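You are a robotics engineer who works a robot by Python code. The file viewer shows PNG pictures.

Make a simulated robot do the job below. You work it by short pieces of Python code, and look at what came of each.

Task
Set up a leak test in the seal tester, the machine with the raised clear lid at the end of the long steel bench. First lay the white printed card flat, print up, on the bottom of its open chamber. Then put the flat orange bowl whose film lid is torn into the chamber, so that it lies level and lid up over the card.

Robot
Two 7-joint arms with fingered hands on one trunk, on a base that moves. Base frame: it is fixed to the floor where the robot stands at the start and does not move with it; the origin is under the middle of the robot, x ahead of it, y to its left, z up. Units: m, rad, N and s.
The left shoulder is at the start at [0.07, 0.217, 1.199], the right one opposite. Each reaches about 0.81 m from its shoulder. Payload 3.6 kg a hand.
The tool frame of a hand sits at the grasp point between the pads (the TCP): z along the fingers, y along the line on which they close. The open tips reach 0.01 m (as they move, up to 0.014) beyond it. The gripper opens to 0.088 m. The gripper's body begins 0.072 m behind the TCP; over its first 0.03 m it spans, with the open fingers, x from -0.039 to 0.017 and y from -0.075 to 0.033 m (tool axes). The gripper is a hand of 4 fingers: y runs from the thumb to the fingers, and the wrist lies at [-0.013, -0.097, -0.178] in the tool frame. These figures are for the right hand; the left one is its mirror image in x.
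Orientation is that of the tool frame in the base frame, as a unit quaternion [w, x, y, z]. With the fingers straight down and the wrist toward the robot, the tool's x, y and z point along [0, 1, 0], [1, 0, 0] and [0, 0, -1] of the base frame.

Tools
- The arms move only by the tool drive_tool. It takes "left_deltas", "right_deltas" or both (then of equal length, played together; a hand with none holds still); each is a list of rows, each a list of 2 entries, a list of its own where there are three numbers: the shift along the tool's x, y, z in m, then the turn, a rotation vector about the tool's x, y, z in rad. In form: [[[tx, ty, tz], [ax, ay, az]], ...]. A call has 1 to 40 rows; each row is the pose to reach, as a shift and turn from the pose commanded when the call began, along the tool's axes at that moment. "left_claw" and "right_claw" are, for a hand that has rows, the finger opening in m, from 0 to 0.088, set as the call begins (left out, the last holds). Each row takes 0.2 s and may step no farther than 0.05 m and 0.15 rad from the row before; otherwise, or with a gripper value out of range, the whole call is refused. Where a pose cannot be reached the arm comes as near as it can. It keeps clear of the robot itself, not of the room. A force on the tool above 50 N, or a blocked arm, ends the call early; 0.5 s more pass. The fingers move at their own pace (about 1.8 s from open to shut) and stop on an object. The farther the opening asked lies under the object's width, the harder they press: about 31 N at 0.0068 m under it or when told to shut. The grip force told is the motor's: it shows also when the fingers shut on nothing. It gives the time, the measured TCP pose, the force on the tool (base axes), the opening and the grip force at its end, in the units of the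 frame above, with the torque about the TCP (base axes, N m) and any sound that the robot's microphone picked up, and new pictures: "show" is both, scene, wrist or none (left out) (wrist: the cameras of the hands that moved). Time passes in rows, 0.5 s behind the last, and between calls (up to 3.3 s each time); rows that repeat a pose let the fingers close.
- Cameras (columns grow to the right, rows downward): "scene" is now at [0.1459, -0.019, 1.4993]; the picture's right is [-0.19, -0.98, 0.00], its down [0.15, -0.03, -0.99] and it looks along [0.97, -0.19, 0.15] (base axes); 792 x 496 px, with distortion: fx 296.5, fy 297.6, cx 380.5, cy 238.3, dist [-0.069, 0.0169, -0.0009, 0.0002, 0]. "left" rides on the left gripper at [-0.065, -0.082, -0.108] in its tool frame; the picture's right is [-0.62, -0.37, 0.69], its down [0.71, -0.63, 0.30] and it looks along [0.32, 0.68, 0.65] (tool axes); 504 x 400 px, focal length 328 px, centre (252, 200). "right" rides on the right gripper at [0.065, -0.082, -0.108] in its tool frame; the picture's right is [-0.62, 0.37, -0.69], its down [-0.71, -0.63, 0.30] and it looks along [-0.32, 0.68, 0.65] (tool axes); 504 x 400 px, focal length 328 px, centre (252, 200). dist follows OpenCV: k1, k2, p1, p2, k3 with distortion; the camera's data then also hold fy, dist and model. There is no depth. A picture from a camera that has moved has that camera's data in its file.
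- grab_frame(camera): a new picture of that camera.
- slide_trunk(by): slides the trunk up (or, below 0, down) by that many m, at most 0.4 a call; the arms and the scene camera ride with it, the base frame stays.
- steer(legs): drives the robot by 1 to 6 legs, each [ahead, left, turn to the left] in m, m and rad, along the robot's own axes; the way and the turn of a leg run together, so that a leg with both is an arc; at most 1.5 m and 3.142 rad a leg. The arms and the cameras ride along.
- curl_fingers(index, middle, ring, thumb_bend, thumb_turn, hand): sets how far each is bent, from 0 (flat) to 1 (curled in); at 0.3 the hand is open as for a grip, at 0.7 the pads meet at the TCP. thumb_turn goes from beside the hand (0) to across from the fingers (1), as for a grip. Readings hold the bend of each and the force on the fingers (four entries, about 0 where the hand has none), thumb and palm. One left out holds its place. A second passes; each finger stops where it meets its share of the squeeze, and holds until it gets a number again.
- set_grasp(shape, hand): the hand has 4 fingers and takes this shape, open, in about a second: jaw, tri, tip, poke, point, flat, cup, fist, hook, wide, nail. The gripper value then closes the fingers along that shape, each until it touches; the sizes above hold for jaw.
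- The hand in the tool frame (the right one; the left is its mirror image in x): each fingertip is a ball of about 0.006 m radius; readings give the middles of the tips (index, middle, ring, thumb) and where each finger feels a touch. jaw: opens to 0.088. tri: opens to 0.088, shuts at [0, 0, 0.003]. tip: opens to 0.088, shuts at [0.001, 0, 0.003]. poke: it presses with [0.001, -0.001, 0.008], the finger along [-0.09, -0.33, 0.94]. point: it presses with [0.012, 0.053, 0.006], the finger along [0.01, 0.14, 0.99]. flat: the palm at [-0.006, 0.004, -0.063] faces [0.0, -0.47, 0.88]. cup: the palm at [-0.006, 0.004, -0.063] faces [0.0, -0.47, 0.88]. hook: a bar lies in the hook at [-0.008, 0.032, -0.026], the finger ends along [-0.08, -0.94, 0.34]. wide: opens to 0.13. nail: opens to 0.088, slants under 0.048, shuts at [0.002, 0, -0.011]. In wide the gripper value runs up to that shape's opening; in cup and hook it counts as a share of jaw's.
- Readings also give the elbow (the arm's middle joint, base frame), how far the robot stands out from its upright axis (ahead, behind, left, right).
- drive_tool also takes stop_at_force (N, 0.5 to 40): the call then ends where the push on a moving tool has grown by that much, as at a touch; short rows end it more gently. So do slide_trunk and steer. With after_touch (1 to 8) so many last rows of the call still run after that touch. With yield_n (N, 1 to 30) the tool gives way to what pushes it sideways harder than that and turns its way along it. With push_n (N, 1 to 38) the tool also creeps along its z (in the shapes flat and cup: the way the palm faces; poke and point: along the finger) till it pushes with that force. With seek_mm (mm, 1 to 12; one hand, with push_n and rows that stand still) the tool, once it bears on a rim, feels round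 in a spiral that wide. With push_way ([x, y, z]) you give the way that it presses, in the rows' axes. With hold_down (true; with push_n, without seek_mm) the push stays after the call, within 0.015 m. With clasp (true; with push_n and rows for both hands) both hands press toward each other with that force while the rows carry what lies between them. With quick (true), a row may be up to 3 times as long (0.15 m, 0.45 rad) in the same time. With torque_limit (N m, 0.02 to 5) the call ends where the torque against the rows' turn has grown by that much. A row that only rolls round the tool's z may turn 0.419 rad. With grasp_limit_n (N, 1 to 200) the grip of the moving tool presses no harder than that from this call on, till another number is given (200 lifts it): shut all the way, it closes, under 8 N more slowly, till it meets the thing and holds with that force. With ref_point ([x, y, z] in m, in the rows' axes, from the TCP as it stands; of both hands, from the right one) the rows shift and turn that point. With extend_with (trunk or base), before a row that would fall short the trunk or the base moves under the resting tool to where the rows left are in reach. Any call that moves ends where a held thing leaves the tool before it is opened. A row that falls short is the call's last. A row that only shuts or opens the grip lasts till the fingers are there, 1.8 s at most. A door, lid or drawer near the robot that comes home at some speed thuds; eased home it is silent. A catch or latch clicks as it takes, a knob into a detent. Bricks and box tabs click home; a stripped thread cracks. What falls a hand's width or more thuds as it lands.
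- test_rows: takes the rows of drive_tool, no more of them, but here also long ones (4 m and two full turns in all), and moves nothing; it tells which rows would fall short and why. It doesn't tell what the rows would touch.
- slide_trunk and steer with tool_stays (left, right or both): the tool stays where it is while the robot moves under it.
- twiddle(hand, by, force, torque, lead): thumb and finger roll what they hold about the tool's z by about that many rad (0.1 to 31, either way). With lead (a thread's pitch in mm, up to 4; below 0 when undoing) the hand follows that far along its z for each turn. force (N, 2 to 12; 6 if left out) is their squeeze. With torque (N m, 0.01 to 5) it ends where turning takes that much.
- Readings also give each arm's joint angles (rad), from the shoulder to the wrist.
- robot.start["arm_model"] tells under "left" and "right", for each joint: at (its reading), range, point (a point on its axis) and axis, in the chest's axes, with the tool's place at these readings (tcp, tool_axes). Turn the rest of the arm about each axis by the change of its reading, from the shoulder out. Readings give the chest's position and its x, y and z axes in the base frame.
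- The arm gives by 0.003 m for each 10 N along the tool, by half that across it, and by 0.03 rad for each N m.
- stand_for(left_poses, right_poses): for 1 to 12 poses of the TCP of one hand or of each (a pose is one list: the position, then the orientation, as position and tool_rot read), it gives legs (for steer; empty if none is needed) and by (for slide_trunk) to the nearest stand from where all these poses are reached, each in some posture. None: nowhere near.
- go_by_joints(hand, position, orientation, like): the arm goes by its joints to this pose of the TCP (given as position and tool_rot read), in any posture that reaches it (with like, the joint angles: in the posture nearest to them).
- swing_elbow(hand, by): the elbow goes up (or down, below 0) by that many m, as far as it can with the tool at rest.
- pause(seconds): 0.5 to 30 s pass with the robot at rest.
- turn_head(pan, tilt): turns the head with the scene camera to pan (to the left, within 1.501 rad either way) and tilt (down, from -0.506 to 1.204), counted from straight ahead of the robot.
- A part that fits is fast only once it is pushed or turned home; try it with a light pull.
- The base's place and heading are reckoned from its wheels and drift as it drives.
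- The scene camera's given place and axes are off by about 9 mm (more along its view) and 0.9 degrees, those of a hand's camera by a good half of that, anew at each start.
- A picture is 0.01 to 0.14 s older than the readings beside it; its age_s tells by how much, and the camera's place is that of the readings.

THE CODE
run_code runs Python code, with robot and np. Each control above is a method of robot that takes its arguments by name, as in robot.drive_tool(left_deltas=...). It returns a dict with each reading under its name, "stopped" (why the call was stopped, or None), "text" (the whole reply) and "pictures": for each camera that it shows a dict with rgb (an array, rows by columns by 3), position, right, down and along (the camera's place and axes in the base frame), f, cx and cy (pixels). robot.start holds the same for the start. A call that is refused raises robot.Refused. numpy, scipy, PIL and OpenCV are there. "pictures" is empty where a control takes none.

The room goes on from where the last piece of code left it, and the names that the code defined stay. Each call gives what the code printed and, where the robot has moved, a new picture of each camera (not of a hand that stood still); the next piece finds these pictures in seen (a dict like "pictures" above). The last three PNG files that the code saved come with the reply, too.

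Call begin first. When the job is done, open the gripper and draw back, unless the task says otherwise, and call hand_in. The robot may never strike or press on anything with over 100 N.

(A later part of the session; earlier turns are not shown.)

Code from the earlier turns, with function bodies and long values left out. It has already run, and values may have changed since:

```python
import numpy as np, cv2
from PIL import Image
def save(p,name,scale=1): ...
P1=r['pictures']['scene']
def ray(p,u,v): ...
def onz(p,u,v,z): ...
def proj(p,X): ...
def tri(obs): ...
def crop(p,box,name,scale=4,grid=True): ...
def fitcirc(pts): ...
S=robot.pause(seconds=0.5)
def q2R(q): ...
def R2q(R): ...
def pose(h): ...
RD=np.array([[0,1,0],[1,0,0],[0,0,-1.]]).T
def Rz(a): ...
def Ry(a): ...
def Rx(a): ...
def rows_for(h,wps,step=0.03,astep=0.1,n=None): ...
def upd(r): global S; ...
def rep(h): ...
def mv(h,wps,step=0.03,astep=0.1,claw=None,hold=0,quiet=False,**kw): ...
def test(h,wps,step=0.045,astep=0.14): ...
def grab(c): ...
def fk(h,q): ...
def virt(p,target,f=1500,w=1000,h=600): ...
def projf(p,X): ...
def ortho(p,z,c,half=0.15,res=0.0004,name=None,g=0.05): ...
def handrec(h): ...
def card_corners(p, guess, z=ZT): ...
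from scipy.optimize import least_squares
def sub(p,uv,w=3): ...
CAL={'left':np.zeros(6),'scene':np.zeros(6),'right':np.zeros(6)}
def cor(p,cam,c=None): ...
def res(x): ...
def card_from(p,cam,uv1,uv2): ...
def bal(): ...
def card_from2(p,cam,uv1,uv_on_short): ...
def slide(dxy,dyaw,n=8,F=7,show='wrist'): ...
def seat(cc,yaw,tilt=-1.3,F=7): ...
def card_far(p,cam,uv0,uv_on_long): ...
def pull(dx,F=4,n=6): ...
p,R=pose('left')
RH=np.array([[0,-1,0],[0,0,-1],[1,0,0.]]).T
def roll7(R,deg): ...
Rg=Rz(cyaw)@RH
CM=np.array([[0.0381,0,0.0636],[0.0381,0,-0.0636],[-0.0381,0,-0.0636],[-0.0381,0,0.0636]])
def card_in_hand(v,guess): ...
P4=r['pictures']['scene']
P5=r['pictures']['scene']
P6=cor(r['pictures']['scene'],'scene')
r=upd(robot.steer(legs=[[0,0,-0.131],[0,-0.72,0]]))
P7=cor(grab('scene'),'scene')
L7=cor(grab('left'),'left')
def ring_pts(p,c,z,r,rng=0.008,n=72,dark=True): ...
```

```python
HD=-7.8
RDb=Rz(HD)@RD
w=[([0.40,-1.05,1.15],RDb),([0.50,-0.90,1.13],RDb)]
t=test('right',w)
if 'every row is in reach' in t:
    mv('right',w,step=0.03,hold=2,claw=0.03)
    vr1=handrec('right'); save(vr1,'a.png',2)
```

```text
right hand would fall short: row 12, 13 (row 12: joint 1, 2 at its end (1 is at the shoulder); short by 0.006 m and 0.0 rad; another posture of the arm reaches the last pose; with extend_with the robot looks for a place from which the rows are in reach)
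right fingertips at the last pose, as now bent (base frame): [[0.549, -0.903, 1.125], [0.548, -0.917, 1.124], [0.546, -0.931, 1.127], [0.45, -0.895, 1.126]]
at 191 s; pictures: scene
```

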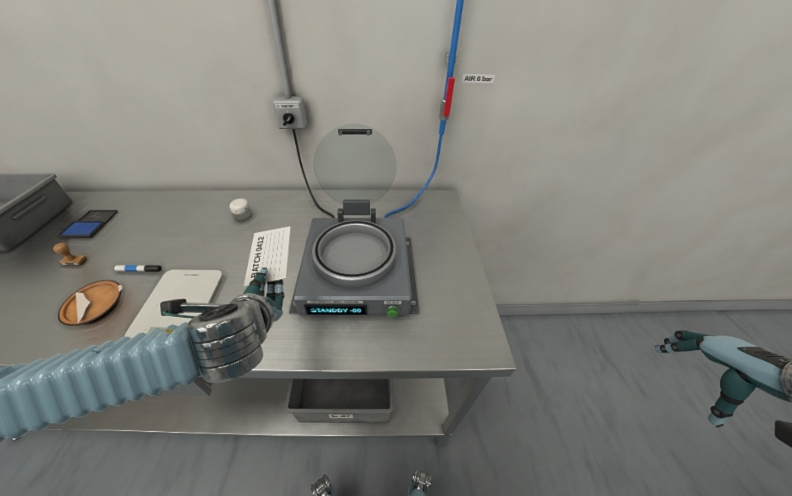

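```python
q=[0.702,1.48,-0.686,2.309,1.044,-1.19,0.881]
print(fk('left',q)[:2],fk('right',q)[:2])
w0=[([0.30,-1.17,1.15],RDb)]
test('right',w0)
mv('right',w0,claw=0.03)
r=upd(robot.swing_elbow(hand='right',by=-0.22)); rep('right')
t=test('right',w)
```

```text
(array([ 0.4594,  0.2701, -0.178 ]), array([[-0.0051,  1.    ,  0.0036],
       [ 1.    ,  0.0051,  0.002 ],
       [ 0.002 ,  0.0036, -1.    ]])) (array([ 0.4593, -0.2702, -0.1779]), array([[ 0.0051,  1.    ,  0.0038],
       [ 1.    , -0.0051, -0.002 ],
       [-0.0019,  0.0038, -1.    ]]))
right hand would fall short: row 5 (row 5: joint 2, 7 at its end (1 is at the shoulder); short by 0.026 m and 0.017 rad; another posture of the arm reaches the last pose; with extend_with the robot looks for a place from which the rows are in reach)
right fingertips at the last pose, as now bent (base frame): [[0.348, -1.173, 1.145], [0.348, -1.187, 1.144], [0.346, -1.201, 1.147], [0.25, -1.164, 1.146]]
right t 194.1 stop None p [ 0.2831 -1.1796  1.1433] z [ 0.0005  0.0085 -1.    ] y [ 0.9917 -0.1284 -0.0005] F [0.2, -0.2, 0.2] gap 0.0282 grip 0.0 q [-0.147, 2.564, -0.454, 2.183, -0.599, 0.033, 3.012] elb [-0.0292, -1.1335, 1.5585]
right t 194.5 stop None p [ 0.2828 -1.1794  1.1448] z [ 0.0019  0.007  -1.    ] y [ 0.9917 -0.1285  0.001 ] F [1.2, -0.4, -0.3] gap 0.0309 grip 0.1 q [-0.147, 2.564, -0.456, 2.183, -0.595, 0.033, 3.009] elb [-0.0292, -1.1335, 1.5585]
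right hand would fall short: row 1, 2, 3, 4, 5, 6, 7, 8, 9 (row 1: joint 2, 7 at its end (1 is at the shoulder); short by 0.034 m and 0.017 rad; another posture of the arm reaches the last pose; with extend_with the robot looks for a place from which the rows are in reach)
right fingertips at the last pose, as now bent (base frame): [[0.522, -0.898, 1.127], [0.521, -0.912, 1.128], [0.519, -0.926, 1.131], [0.48, -0.897, 1.129]]
at 195 s; pictures: scene, right, left
```

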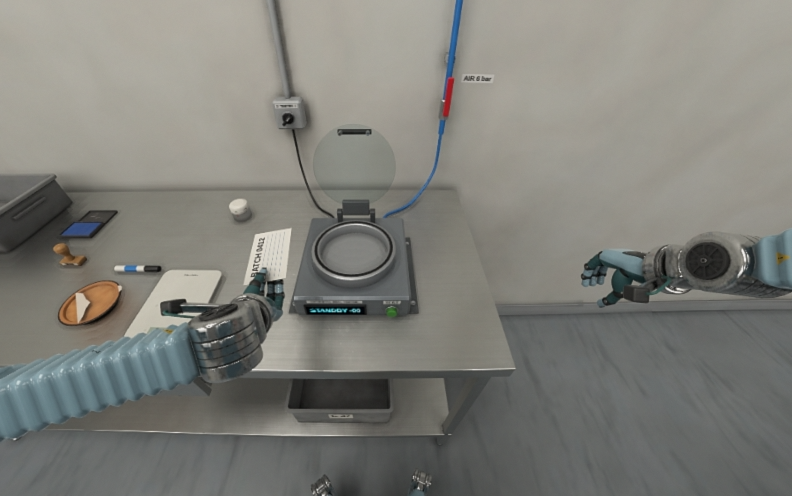

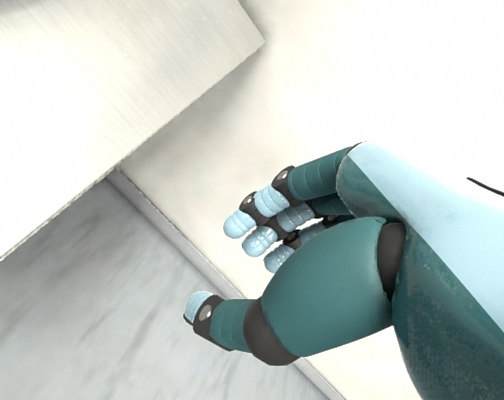

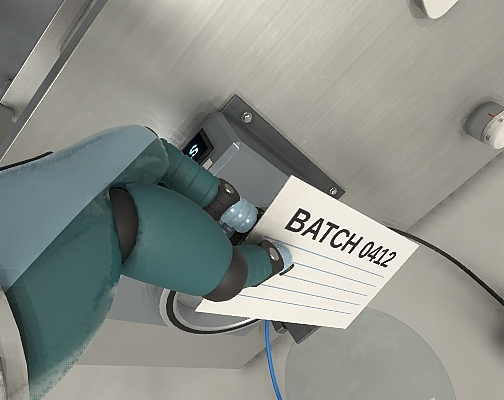

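```python
r=upd(robot.go_by_joints(hand='right',position=[0.33,-1.13,1.18],orientation=R2q(RDb),like=[0.8,1.4,-0.8,2.1,1.0,-1.1,0.8])); rep('right')
w=[([0.50,-0.90,1.13],RDb)]
t=test('right',w)
if 'every row is in reach' in t:
    mv('right',w,step=0.03,hold=2,claw=0.03)
    vr1=handrec('right'); save(vr1,'a.png',2)
```

```text
right t 197.6 stop None p [ 0.3309 -1.1295  1.1797] z [ 0.0028 -0.0002 -1.    ] y [ 0.991  -0.134   0.0028] F [-0.6, 0.1, 0.9] gap 0.031 grip 0.0 q [0.555, 1.536, -0.494, 2.15, 1.196, -1.103, 0.665] elb [-0.0717, -1.2419, 1.3366]
every row is in reach
right fingertips at the last pose, as now bent (base frame): [[0.521, -0.899, 1.126], [0.52, -0.913, 1.127], [0.518, -0.927, 1.13], [0.479, -0.898, 1.128]]
right t 200.4 stop None p [ 0.4994 -0.9024  1.1308] z [-0.0026  0.003  -1.    ] y [ 0.9906 -0.1368 -0.003 ] F [0.2, -1.0, -0.9] gap 0.031 grip 0.1 q [1.011, 0.414, -0.925, 1.545, 0.546, -1.459, 0.803] elb [0.1515, -1.0854, 1.2153]
at 200 s; pictures: scene, right, left, a.png
```

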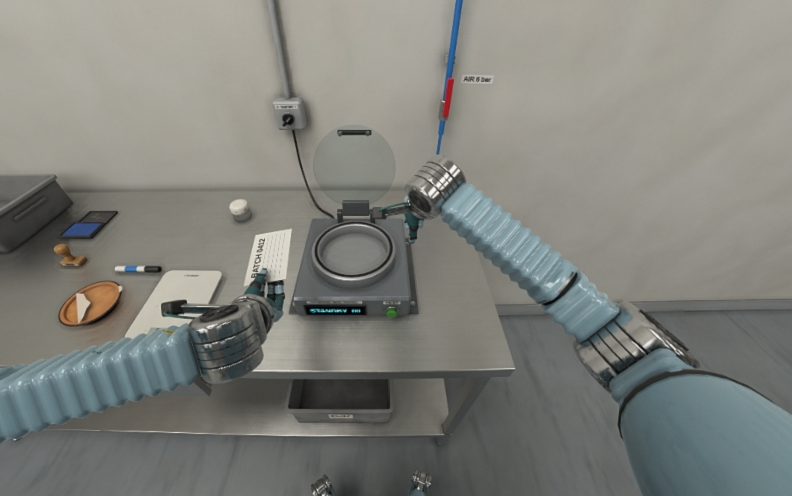

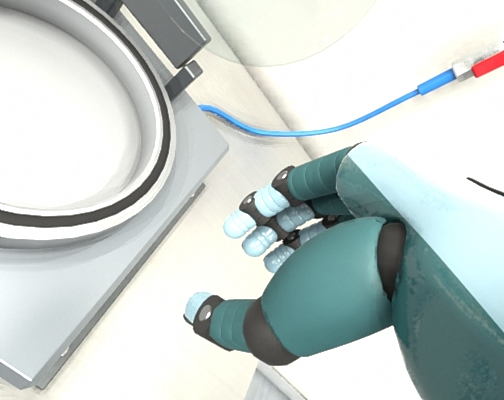

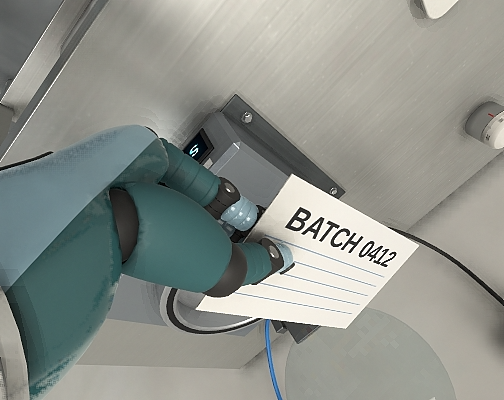

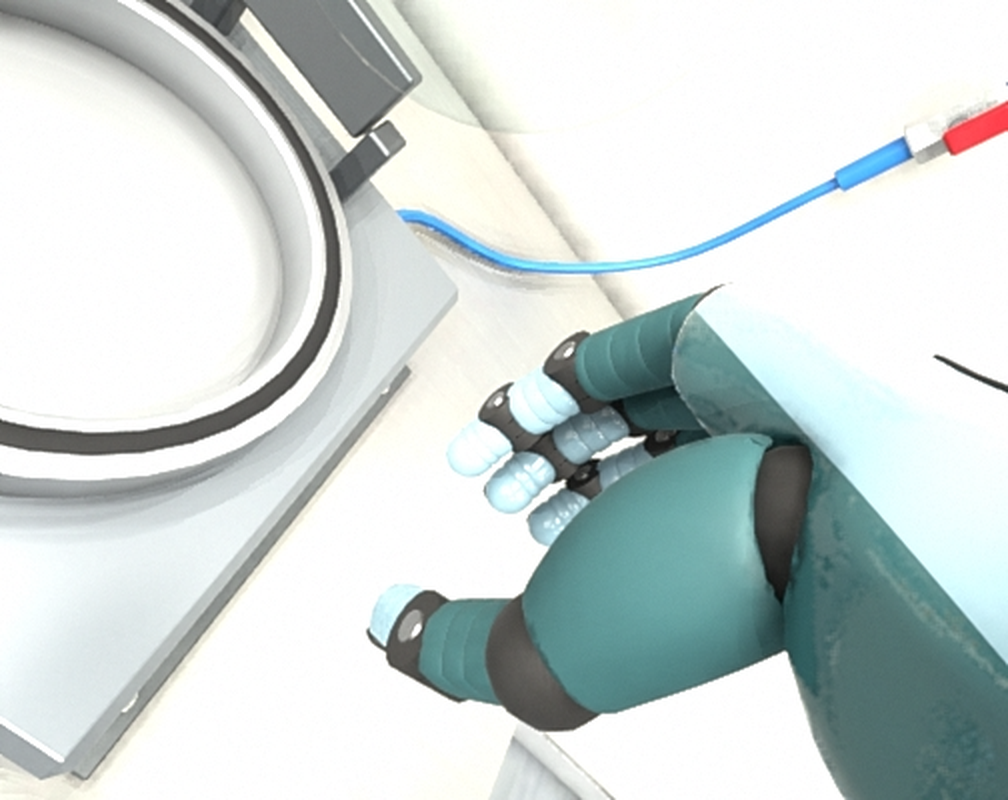

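```python
mv('left',[([0.42,-0.52,1.14],None)],quiet=True)
vrs=[vr1]
for pos,R in [([0.46,-0.86,1.16],Rz(HD+15)@RD),([0.55,-0.85,1.13],Rz(HD+45)@RD),([0.56,-0.80,1.10],Rz(HD)@RD)]:
    mv('right',[(pos,R)],hold=3); vrs.append(handrec('right'))
mv('right',[([0.592,-0.784,1.06],RDb)])
mv('right',[([0.592,-0.784,1.01],RDb)],step=0.01,stop_at_force=3,hold=1); vrs.append(handrec('right'))
r=mv('right',[([0.592,-0.784,0.965],RDb)],step=0.0015,stop_at_force=2.5)
print(S['right_finger forces'],S.get('right_touch'))
r=upd(robot.drive_tool(right_deltas=[[[0,0,0],[0,0,0]]]*6,push_n=3)); rep('right'); print(S['right_finger forces'],S.get('right_touch'))
p,R=pose('right'); print(np.array(S['right_fingertips'])@R.T+p)
vrs.append(handrec('right'))
mv('right',[([0.592,-0.784,1.08],RDb)],step=0.02)
Image.fromarray(np.vstack([np.hstack([v['rgb'] for v in vrs[:3]]),np.hstack([v['rgb'] for v in vrs[3:6]])])).save('a.png')
```

```text
right t 203.0 stop None p [ 0.4593 -0.8587  1.159 ] z [ 0.0002 -0.0028 -1.    ] y [ 0.9921  0.1257 -0.0002] F [0.2, 0.3, 0.3] gap 0.031 grip 0.0 q [1.005, 0.44, -0.909, 1.723, 0.665, -1.487, 0.658] elb [0.1483, -1.0948, 1.2175]
right t 204.9 stop None p [ 0.5497 -0.8505  1.132 ] z [ 0.0009  0.0018 -1.    ] y [0.7968 0.6043 0.0018] F [-0.3, -0.2, -0.1] gap 0.031 grip 0.0 q [1.148, 0.213, -0.88, 1.052, 1.028, -1.187, -0.201] elb [0.1884, -1.0395, 1.2482]
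right t 207.2 stop None p [ 0.5609 -0.7997  1.0994] z [-0.0026  0.003  -1.    ] y [ 0.9906 -0.1368 -0.003 ] F [-0.4, -0.6, 0.1] gap 0.031 grip 0.0 q [1.155, 0.007, -1.045, 0.986, 0.464, -1.281, 0.838] elb [0.1972, -0.9783, 1.2453]
right t 208.2 stop None p [ 0.5872 -0.7872  1.0643] z [ 0.0002  0.0028 -1.    ] y [ 0.991  -0.134  -0.0002] F [-0.8, 0.2, 0.0] gap 0.031 grip 0.0 q [1.251, -0.178, -1.166, 0.56, 0.572, -1.047, 0.801] elb [0.2038, -0.9275, 1.2707]
right t 209.1 stop None p [ 0.5889 -0.7851  1.0618] z [-0.0041  0.0017 -1.    ] y [ 0.991  -0.134  -0.0043] F [-0.1, -0.6, 0.4] gap 0.031 grip 0.0 q [1.251, -0.185, -1.164, 0.546, 0.572, -1.04, 0.798] elb [0.2016, -0.9301, 1.2694]
Traceback (most recent call last):
  File "code37", line 8, in <module>
    r=mv('right',[([0.592,-0.784,0.965],RDb)],step=0.0015,stop_at_force=2.5)
  File "code4", line 35, in mv
    r=upd(robot.drive_tool(**a,**kw))
          ~~~~~~~~~~~~~~~~^^^^^^^^^^
Refused: the rows must be a list of 1 to 40 entries
at 209 s; pictures: scene, right, left
```

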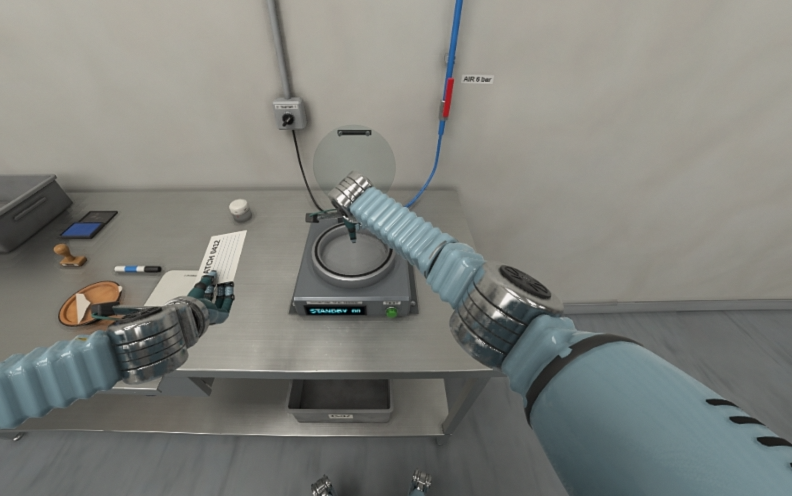

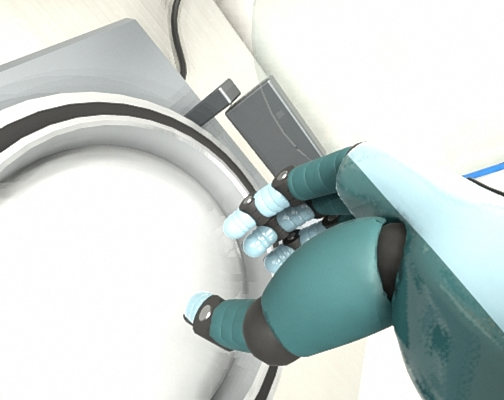

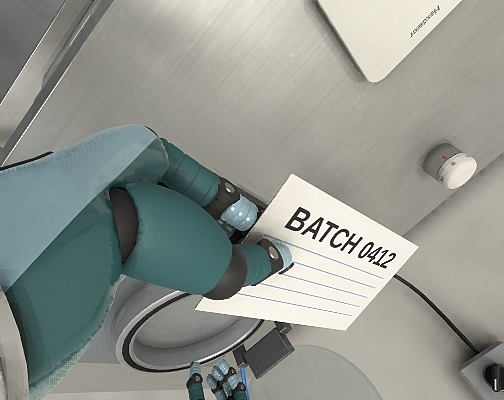

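```python
mv('left',[([0.44,-0.48,1.16],None)],quiet=True)
mv('right',[([0.575,-0.784,1.075],RDb)])
upd(robot.slide_trunk(by=-0.11,tool_stays='right')); rep('right'); rep('left'); print(S['chest position'])
t=test('right',[([0.58,-0.784,0.975],RDb)])
if 'every row is in reach' in t:
    mv('right',[([0.58,-0.784,1.005],RDb)],step=0.01,stop_at_force=3,hold=1); vrs.append(handrec('right'))
    r=mv('right',[([0.58,-0.784,0.97],RDb)],step=0.0015,stop_at_force=2.5)
    print(S['right_finger forces'],S.get('right_touch'))
    r=upd(robot.drive_tool(right_deltas=[[[0,0,0],[0,0,0]]]*6,push_n=3)); rep('right'); print(S['right_finger forces'],S.get('right_touch'))
    p,R=pose('right'); print(np.array(S['right_fingertips'])@R.T+p)
    vrs.append(handrec('right'))
    mv('right',[([0.58,-0.784,1.08],RDb)],step=0.02)
Image.fromarray(np.vstack([np.hstack([v['rgb'] for v in vrs[:3]]),np.hstack([v['rgb'] for v in vrs[-3:]])])).save('a.png')
```

```text
right t 211.0 stop None p [ 0.5755 -0.7843  1.0732] z [ 0.007  -0.0019 -1.    ] y [ 0.9909 -0.134   0.0072] F [-0.2, -0.2, -0.3] gap 0.031 grip 0.1 q [1.241, -0.073, -1.234, 0.775, 0.595, -1.126, 0.892] elb [0.2012, -0.9553, 1.2618]
right t 213.3 stop None p [ 0.5747 -0.7832  1.0752] z [ 0.0072  0.0009 -1.    ] y [ 0.9909 -0.1341  0.007 ] F [0.7, -0.8, 0.2] gap 0.031 grip 0.0 q [1.415, -0.047, -1.18, 0.855, 0.709, -1.311, 0.843] elb [0.2085, -0.9667, 1.1989]
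left t 213.3 stop None p [ 0.4391 -0.4803  1.0523] z [ 0.9986 -0.053   0.001 ] y [ 0.001  0.001 -1.   ] F [0.4, 0.6, -0.2] gap 0.0 grip 11.7 q [0.925, 1.677, -1.264, 2.381, 0.428, -0.826, -1.806] elb [0.0454, -0.2611, 1.2431]
[-0.1028, -0.7398, 1.2345]
every row is in reach
right fingertips at the last pose, as now bent (base frame): [[0.602, -0.783, 0.97], [0.601, -0.797, 0.971], [0.599, -0.811, 0.974], [0.559, -0.782, 0.972]]
right t 216.5 stop None p [ 0.5798 -0.786   1.004 ] z [ 0.0039 -0.0045 -1.    ] y [ 0.9906 -0.1368  0.0045] F [-0.4, -0.7, 0.2] gap 0.031 grip 0.1 q [1.424, -0.052, -1.482, 0.766, 0.887, -1.108, 0.939] elb [0.213, -0.9633, 1.2011]
right t 219.4 stop stopped in row 12 (right hand): the force on the tool changed by as much as was asked; the commanded pose now lies on the row's line, as far along as the tool got p [ 0.5791 -0.7824  0.9909] z [-0.0045 -0.0039 -1.    ] y [ 0.9906 -0.1369 -0.0039] F [1.1, -0.4, 0.8] gap 0.031 grip 0.1 q [1.401, -0.072, -1.482, 0.733, 0.878, -1.089, 0.932] elb [0.2142, -0.9564, 1.1905]
[0.4, 0.0, 0.0, 0.0, 0.0, 0.0] [[0.0077, 0.0216, 0.0103], None, None, None]
right t 220.7 stop None p [ 0.5792 -0.7823  0.9907] z [-0.0002 -0.0028 -1.    ] y [ 0.9906 -0.1368  0.0002] F [-0.6, -0.1, 2.7] gap 0.0311 grip 0.1 q [1.4, -0.072, -1.482, 0.731, 0.876, -1.086, 0.934] elb [0.2109, -0.9549, 1.1867]
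[3.1, 0.0, 0.0, 0.1, 0.0, 0.1] [[0.0083, 0.0224, 0.0096], None, None, None]
[[ 0.6004 -0.7804  0.9873]
 [ 0.5996 -0.7941  0.9876]
 [ 0.5976 -0.8087  0.9907]
 [ 0.5582 -0.7797  0.9888]]
right t 222.2 stop None p [ 0.5815 -0.7857  1.0759] z [-0.0047 -0.0068 -1.    ] y [ 0.9906 -0.1369 -0.0037] F [0.0, -0.6, 0.6] gap 0.031 grip 0.0 q [1.574, -0.049, -1.492, 0.773, 1.03, -1.201, 0.89] elb [0.2128, -0.9647, 1.2388]
at 222 s; pictures: scene, right, left, a.png
```

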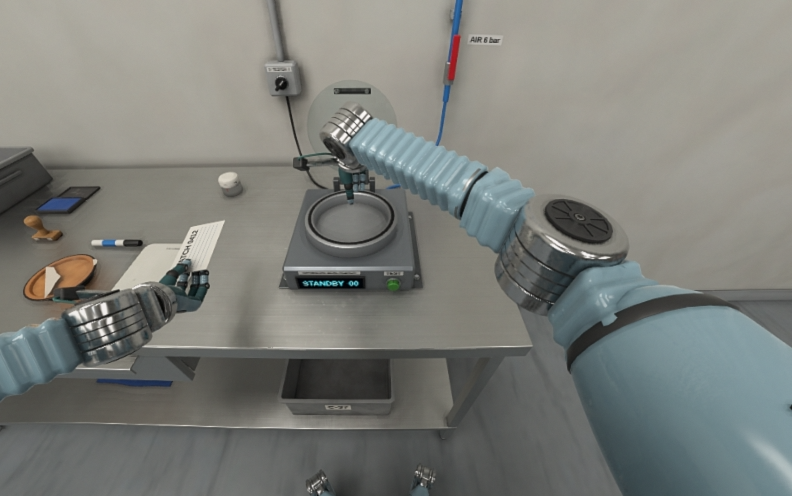

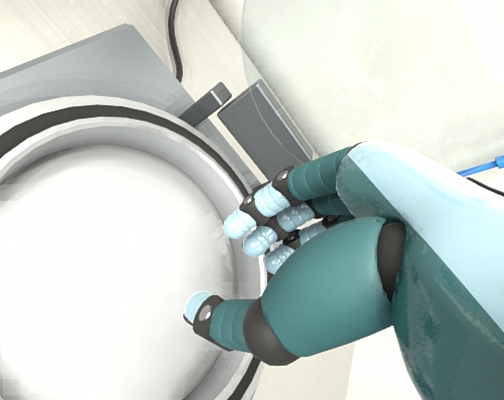

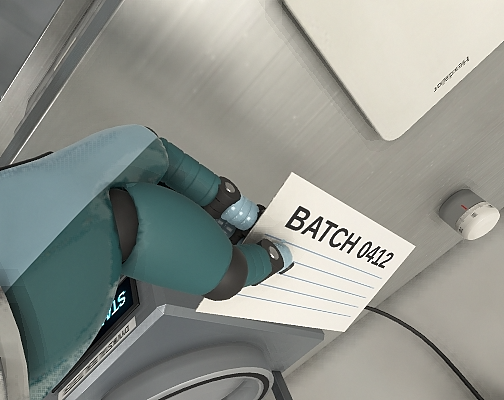

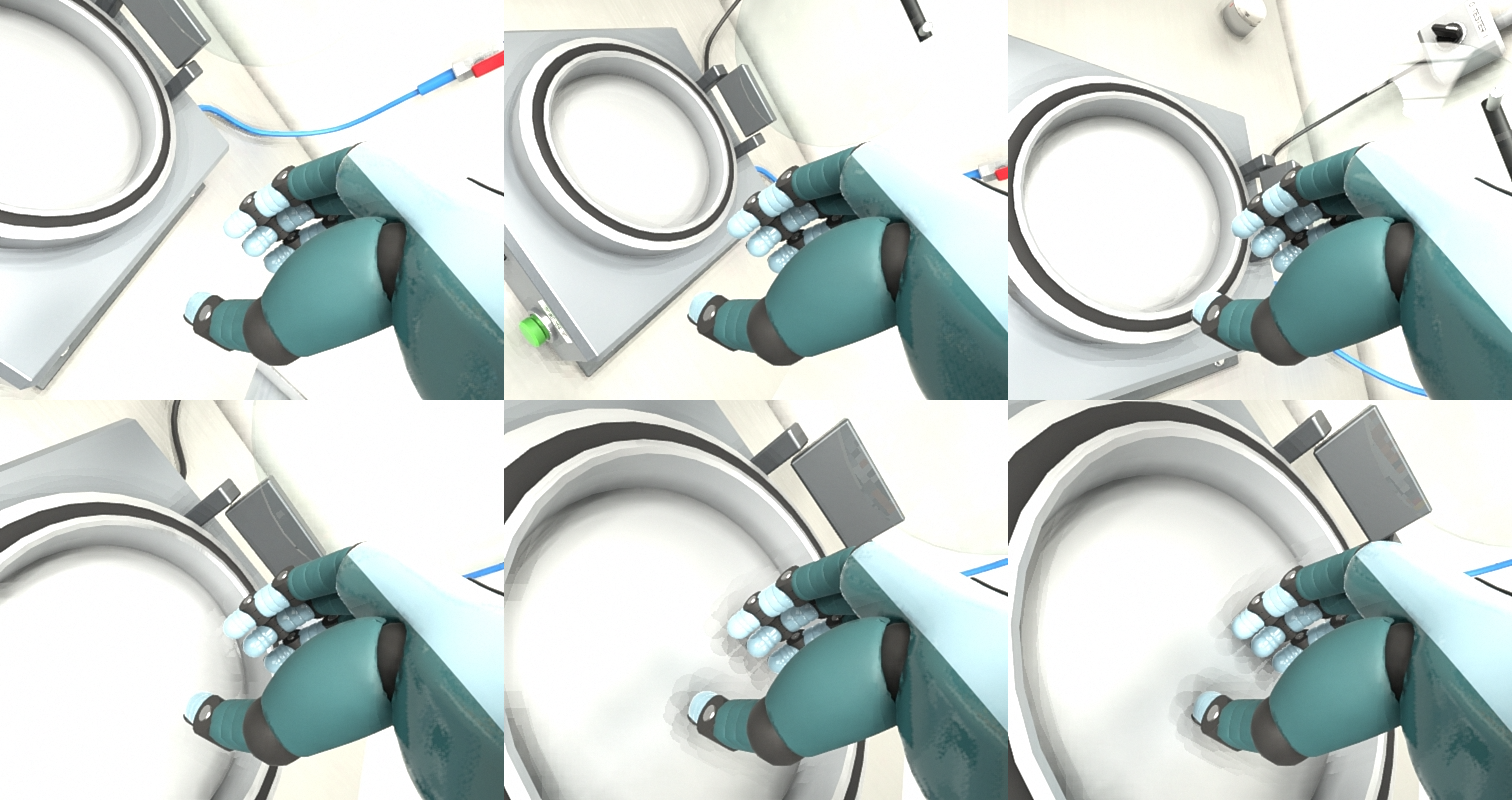

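```python
from scipy.ndimage import map_coordinates
mR=np.zeros((400,504),np.uint8); cv2.fillPoly(mR,[np.array([(175,285),(213,205),(275,155),(360,133),(504,190),(504,400),(390,400),(235,375),(175,335)])],1)
def ring_obs(p,c,z,r,mask=None,rng=0.014,n=72,thr=110):
    g=cv2.GaussianBlur(cv2.cvtColor(p['rgb'],cv2.COLOR_RGB2GRAY).astype(np.float32),(0,0),0.5); out=[]; H,W=g.shape
    for a in np.linspace(0,2*np.pi,n,endpoint=False):
        rr=np.arange(r-rng,r+rng,0.0002); X=np.c_[c[0]+rr*np.cos(a),c[1]+rr*np.sin(a),np.full(len(rr),z)]
        uv=projf(p,X)
        if uv.min()<1 or uv[:,0].max()>W-2 or uv[:,1].max()>H-2: continue
        if mask is not None and mask[uv[:,1].astype(int),uv[:,0].astype(int)].any(): continue
        v=map_coordinates(g,[uv[:,1],uv[:,0]],order=1); i=np.argmin(v)
        if v[i]>thr: continue
        h=v[i]+0.35*(np.percentile(v,80)-v[i]); a0=i;a1=i
        while a0>0 and v[a0]<h: a0-=1
        while a1<len(v)-1 and v[a1]<h: a1+=1
        if a0==0 or a1==len(v)-1: continue
        out.append(uv[(a0+a1)//2])
    return np.array(out).reshape(-1,2)
def onz_many(p,uv,z):
    if 'dist' in p:
        K=np.array([[p['f'],0,p['cx']],[0,p['fy'],p['cy']],[0,0,1]]); xy=cv2.undistortPointsIter(uv.reshape(-1,1,2).astype(float),K,np.array(p['dist'],float),None,None,(3,50,1e-9)).reshape(-1,2)
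    else: xy=(uv-[p['cx'],p['cy']])/p['f']
    D=xy[:,:1]*p['right']+xy[:,1:]*p['down']+p['along']; o=np.array(p['position'])
    return o+D*((z-o[2])/D[:,2:])
x=np.r_[np.zeros(6),0.594,-0.784,1.01,0.097]
for it in range(3):
    O=[ring_obs(cor(v,'right',x[:6]),x[6:8],x[8],x[9],mR) for v in vrs]
    Os=ring_obs(P7,x[6:8],x[8],x[9],rng=0.01,thr=80)
    def res(x):
        out=[]
        for v,o in zip(vrs,O):
            if len(o): out+=list((np.linalg.norm(onz_many(cor(v,'right',x[:6]),o,x[8])[:,:2]-x[6:8],axis=1)-x[9])/0.001)
        out+=list(x[:3]/0.003*2)+list(x[3:6]/0.006*2)
        return np.array(out)
    s=least_squares(res,x,loss='soft_l1'); x=s.x; print([len(o) for o in O],x,np.std(s.fun))
print('scene',fitcirc(onz_many(P7,Os,x[8]))[:2])
CAL['right']=x[:6]; CH=x[6:9].copy(); RO=x[9]
ortho(cor(vrs[1],'right'),CH[2]-0.001,CH,0.14,0.0003,'a.png',g=0.02)
ortho(cor(vrs[1],'right'),0.981,CH,0.14,0.0003,'b.png',g=0.02)
```

```text
[25, 54, 42, 24, 17, 22, 16] [ 0.0041 -0.0003  0.0089 -0.0083  0.0018 -0.0012  0.5927 -0.7832  1.0086
  0.0961] 0.6147084767237471
[33, 60, 41, 22, 17, 15, 11] [ 0.0043 -0.0003  0.0091 -0.0079  0.0011 -0.001   0.5926 -0.7831  1.0087
  0.096 ] 0.6017796689497795
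[33, 60, 41, 22, 17, 16, 11] [ 0.0043 -0.0003  0.009  -0.008   0.001  -0.0009  0.5927 -0.7831  1.0087
  0.096 ] 0.5998619777469699
scene (array([ 0.5955, -0.7832]), np.float64(0.09713912742824728))
at 222 s; pictures: a.png, b.png
```

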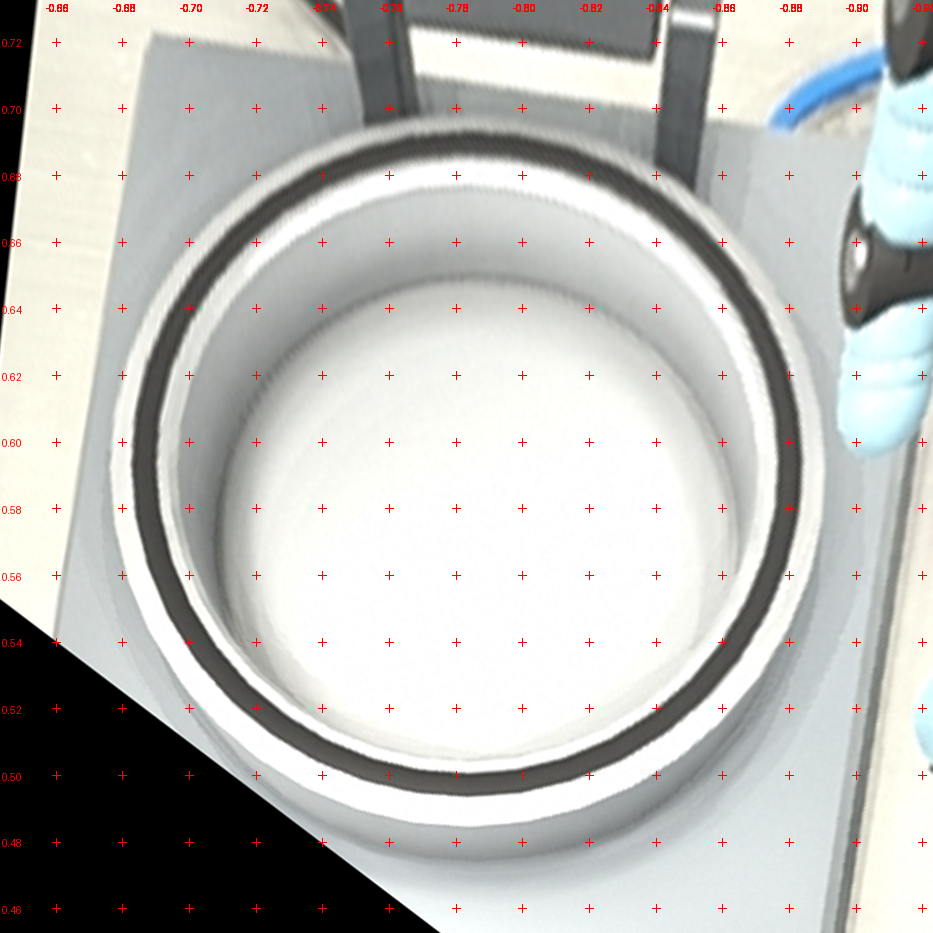

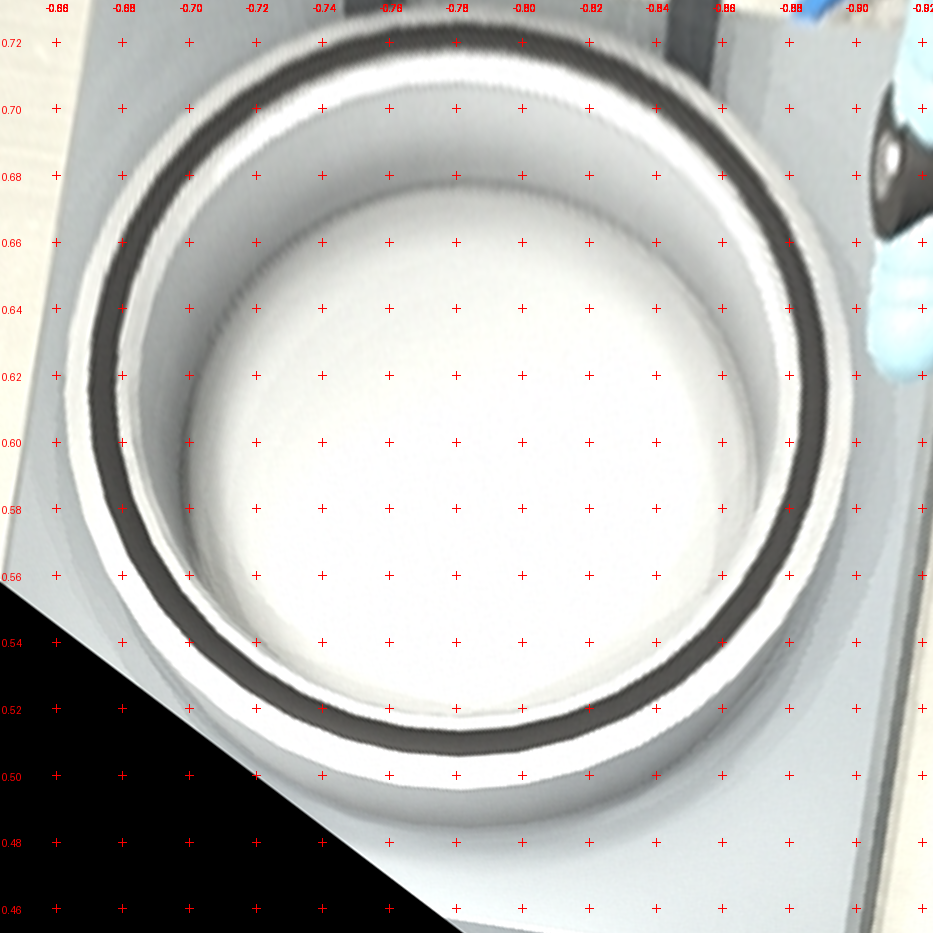

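```python
ZF=0.980
w=[([0.56,-0.90,1.11],Rz(HD+20)@RD),([0.58,-0.98,1.08],Rz(HD+55)@RD)]
t=test('right',w)
if 'every row is in reach' in t: mv('right',w)
v=handrec('left')
ct,cR=card_in_hand(v,[(345,332),(197,312),(291,172),(416,245)])
print(CM@cR.T+ct)
def card_pose(theta,far,dz,cy=HD,side=0):
    Rcard=Rz(cy)@Ry(theta)@RH; dd=Rz(cy)@[1,0,0]; tt=Rz(cy)@[0,1,0]
    fe=np.array([CH[0],CH[1],ZF+dz])+far*dd+side*tt
    c=fe-Rcard[:,2]*0.0636
    Rt=Rcard@cR.T; return c-Rt@ct,Rt
pa,Ra=card_pose(35,0.064,0.06); pb,Rb=card_pose(35,0.064,0.002)
print(pa,pb,Ra)
w=[([0.44,-0.55,1.13],pose('left')[1]),([0.48,-0.72,1.14],Rz(HD)@Ry(15)@RH),(pa,Ra),(pb,Rb)]
t=test('left',w)
```

```text
every row is in reach
right fingertips at the last pose, as now bent (base frame): [[0.59, -0.961, 1.078], [0.601, -0.97, 1.078], [0.612, -0.98, 1.081], [0.566, -0.996, 1.078]]
right t 225.4 stop None p [ 0.5799 -0.98    1.0805] z [-0.0023  0.0052 -1.    ] y [0.6783 0.7348 0.0023] F [0.7, 0.0, -0.7] gap 0.031 grip 0.3 q [1.497, 0.244, -1.119, 0.475, 1.62, -1.248, -0.833] elb [0.204, -1.0487, 1.23]
[ 0.0012 -0.0049  0.048 ] [ 2.0223  0.2276 -9.6827] [ 0.2391 -0.064  -0.1443 -0.0318  0.0894  0.0342 -0.1588  0.0508]
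[[ 0.0388 -0.0135  0.1113]
 [ 0.0387 -0.009  -0.0158]
 [-0.0364  0.0038 -0.0153]
 [-0.0363 -0.0007  0.1118]]
[ 0.564  -0.7775  1.1017] [ 0.564  -0.7775  1.0437] [[-0.2286 -0.5658  0.7922]
 [-0.9636  0.2472 -0.1015]
 [-0.1384 -0.7866 -0.6017]]
every row is in reach
left fingertips at the last pose, as now bent (base frame): [[0.566, -0.772, 1.041], [0.564, -0.786, 1.039], [0.559, -0.799, 1.041], [0.57, -0.779, 1.048]]
at 225 s; pictures: scene, right
```

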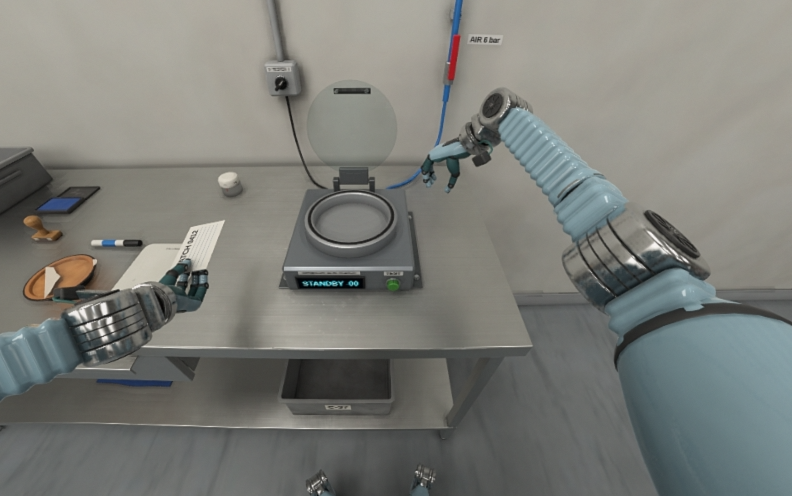

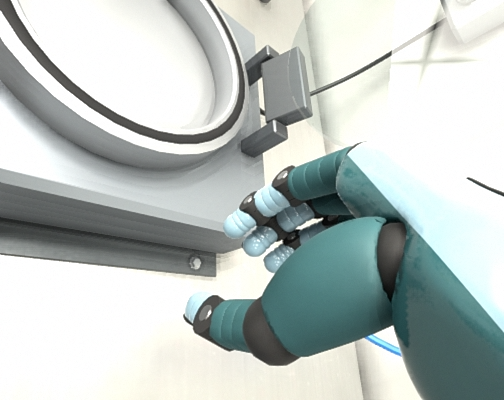

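```python
mv('left',w[:3],step=0.025,astep=0.07,hold=2)
v=handrec('left'); save(v,'a.png',2)
r=upd(robot.turn_head(pan=0.1,tilt=0.6))
vr=handrec('right'); save(vr,'b.png',2)
```

```text
left t 229.9 stop None p [ 0.5637 -0.7781  1.1005] z [ 0.7926 -0.1044 -0.6008] y [-0.5637  0.2501 -0.7872] F [0.3, 0.2, 0.4] gap 0.0 grip 12.3 q [1.447, 0.197, -1.204, 1.093, 1.012, -1.696, -2.464] elb [0.2752, -0.551, 1.2143]
at 231 s; pictures: scene, left, a.png, b.png
```

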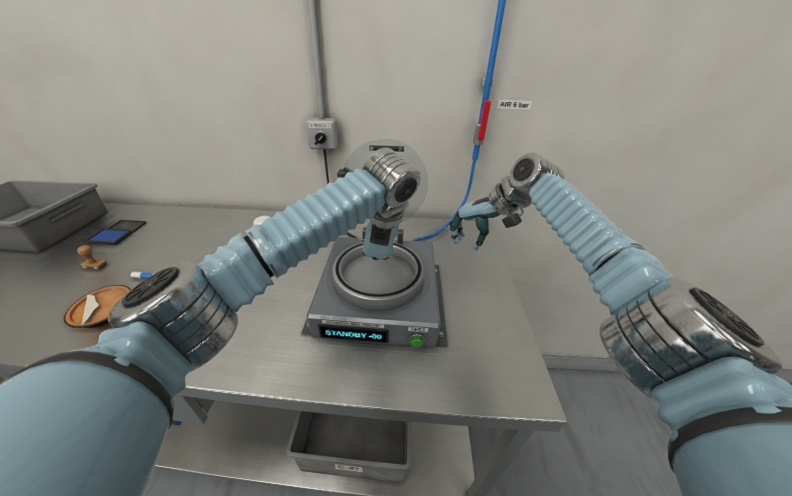

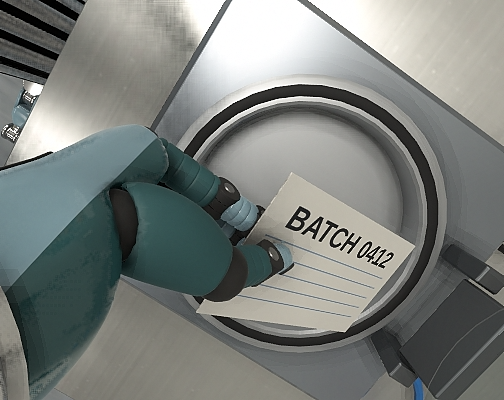

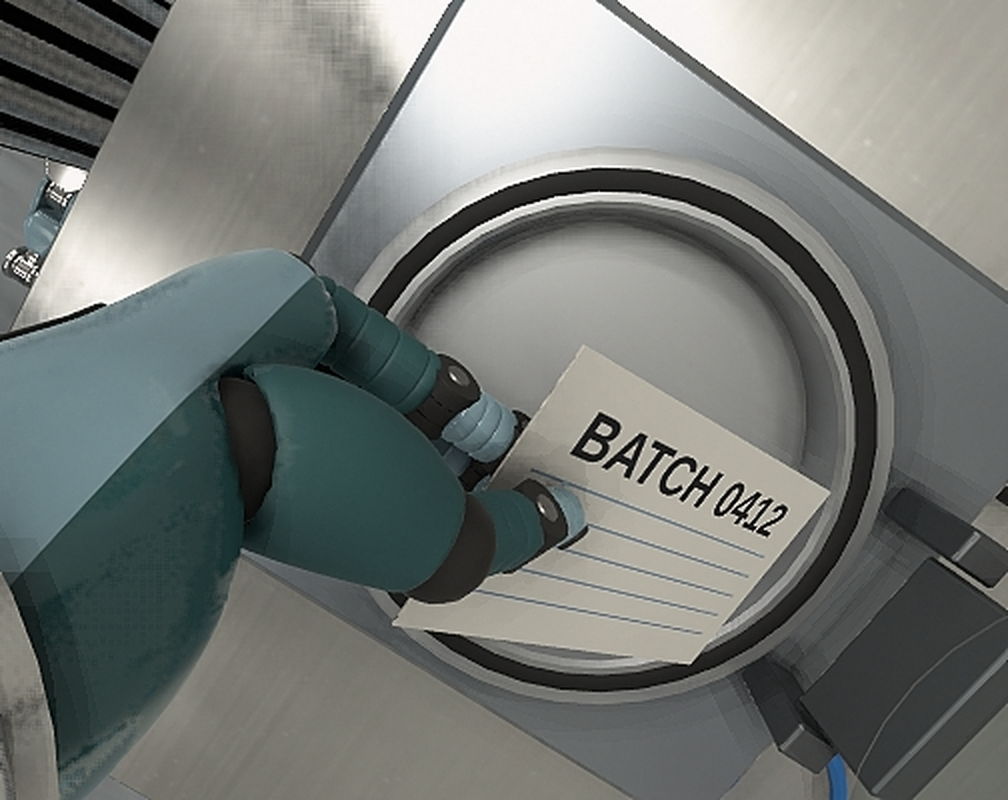

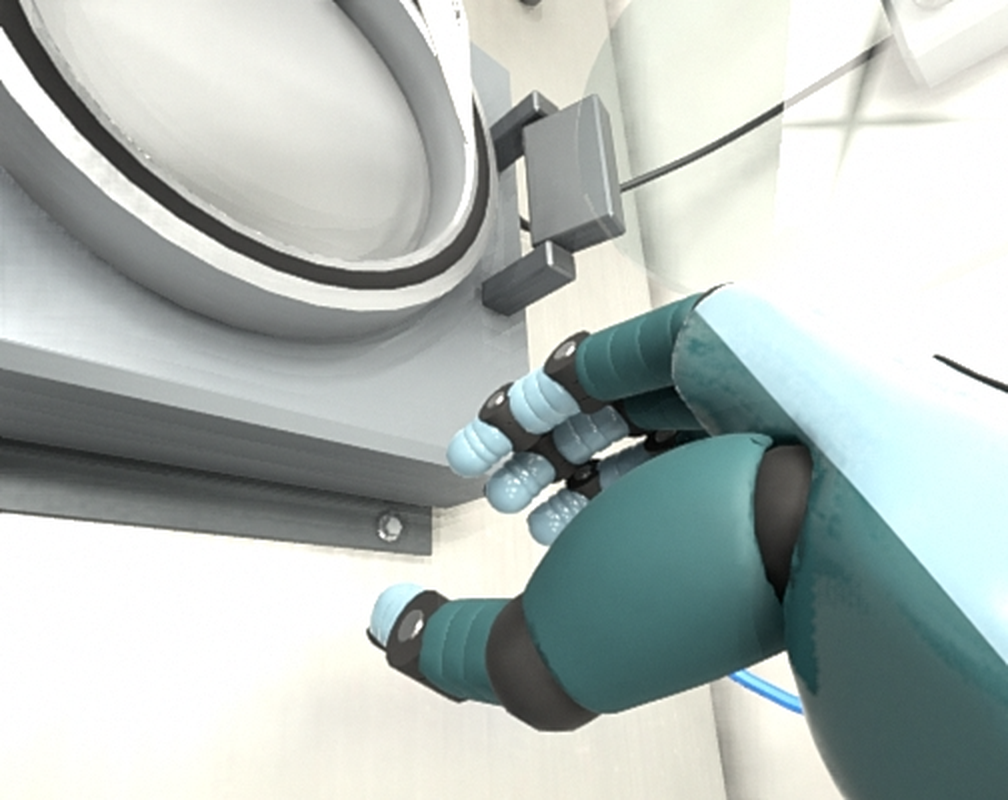

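```python
mL=np.zeros((400,504),np.uint8); cv2.fillPoly(mL,[np.array([(0,150),(140,115),(250,185),(290,165),(425,243),(350,340),(190,322),(60,400),(0,400)])],1)
q=cor(v,'left'); o=ring_obs(q,CH,CH[2],RO,mL,thr=70); c,rr,e=fitcirc(onz_many(q,o,CH[2])); print(len(o),c,rr,np.std(e))
ct,cR=card_in_hand(v,[(345,332),(197,312),(291,172),(415,246)])
mv('right',[([0.50,-1.0,1.08],Rz(HD+55)@RD)])
pb,Rb=card_pose(33,0.064,0.004)
mv('left',[(pb,Rb)],step=0.004,hold=2,stop_at_force=2)
v=handrec('left'); save(v,'a.png',2)
vr=handrec('right'); save(vr,'b.png',2)
print((CM@cR.T+ct)@v['tR'].T+v['tp'])
```

```text
29 [ 0.5962 -0.783 ] 0.09718520118761445 0.00011936077299396722
[ 0.0012 -0.0061  0.0485] [ 2.2837  0.0517 -9.8457] [ 0.0849 -0.0045 -0.0582 -0.0212  0.0381  0.0244 -0.0565 -0.0044]
right t 232.2 stop None p [ 0.5011 -1.0009  1.0787] z [ 0.0059  0.0041 -1.    ] y [0.6796 0.7335 0.007 ] F [-0.1, 0.1, 0.5] gap 0.031 grip 0.0 q [1.335, 0.709, -1.131, 1.25, 1.621, -1.204, -0.524] elb [0.1357, -1.1555, 1.1953]
left t 235.7 stop None p [ 0.5612 -0.7779  1.0417] z [ 0.8086 -0.1059 -0.5788] y [-0.5421  0.2481 -0.8028] F [0.3, -0.4, 0.9] gap 0.0 grip 12.0 q [1.339, 0.23, -1.25, 1.148, 0.944, -1.592, -2.416] elb [0.2734, -0.5409, 1.1845]
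[[ 0.651  -0.8307  0.9835]
 [ 0.5454 -0.8163  1.053 ]
 [ 0.5558 -0.7408  1.0531]
 [ 0.6614 -0.7552  0.9836]]
at 236 s; pictures: scene, right, left, a.png, b.png
```

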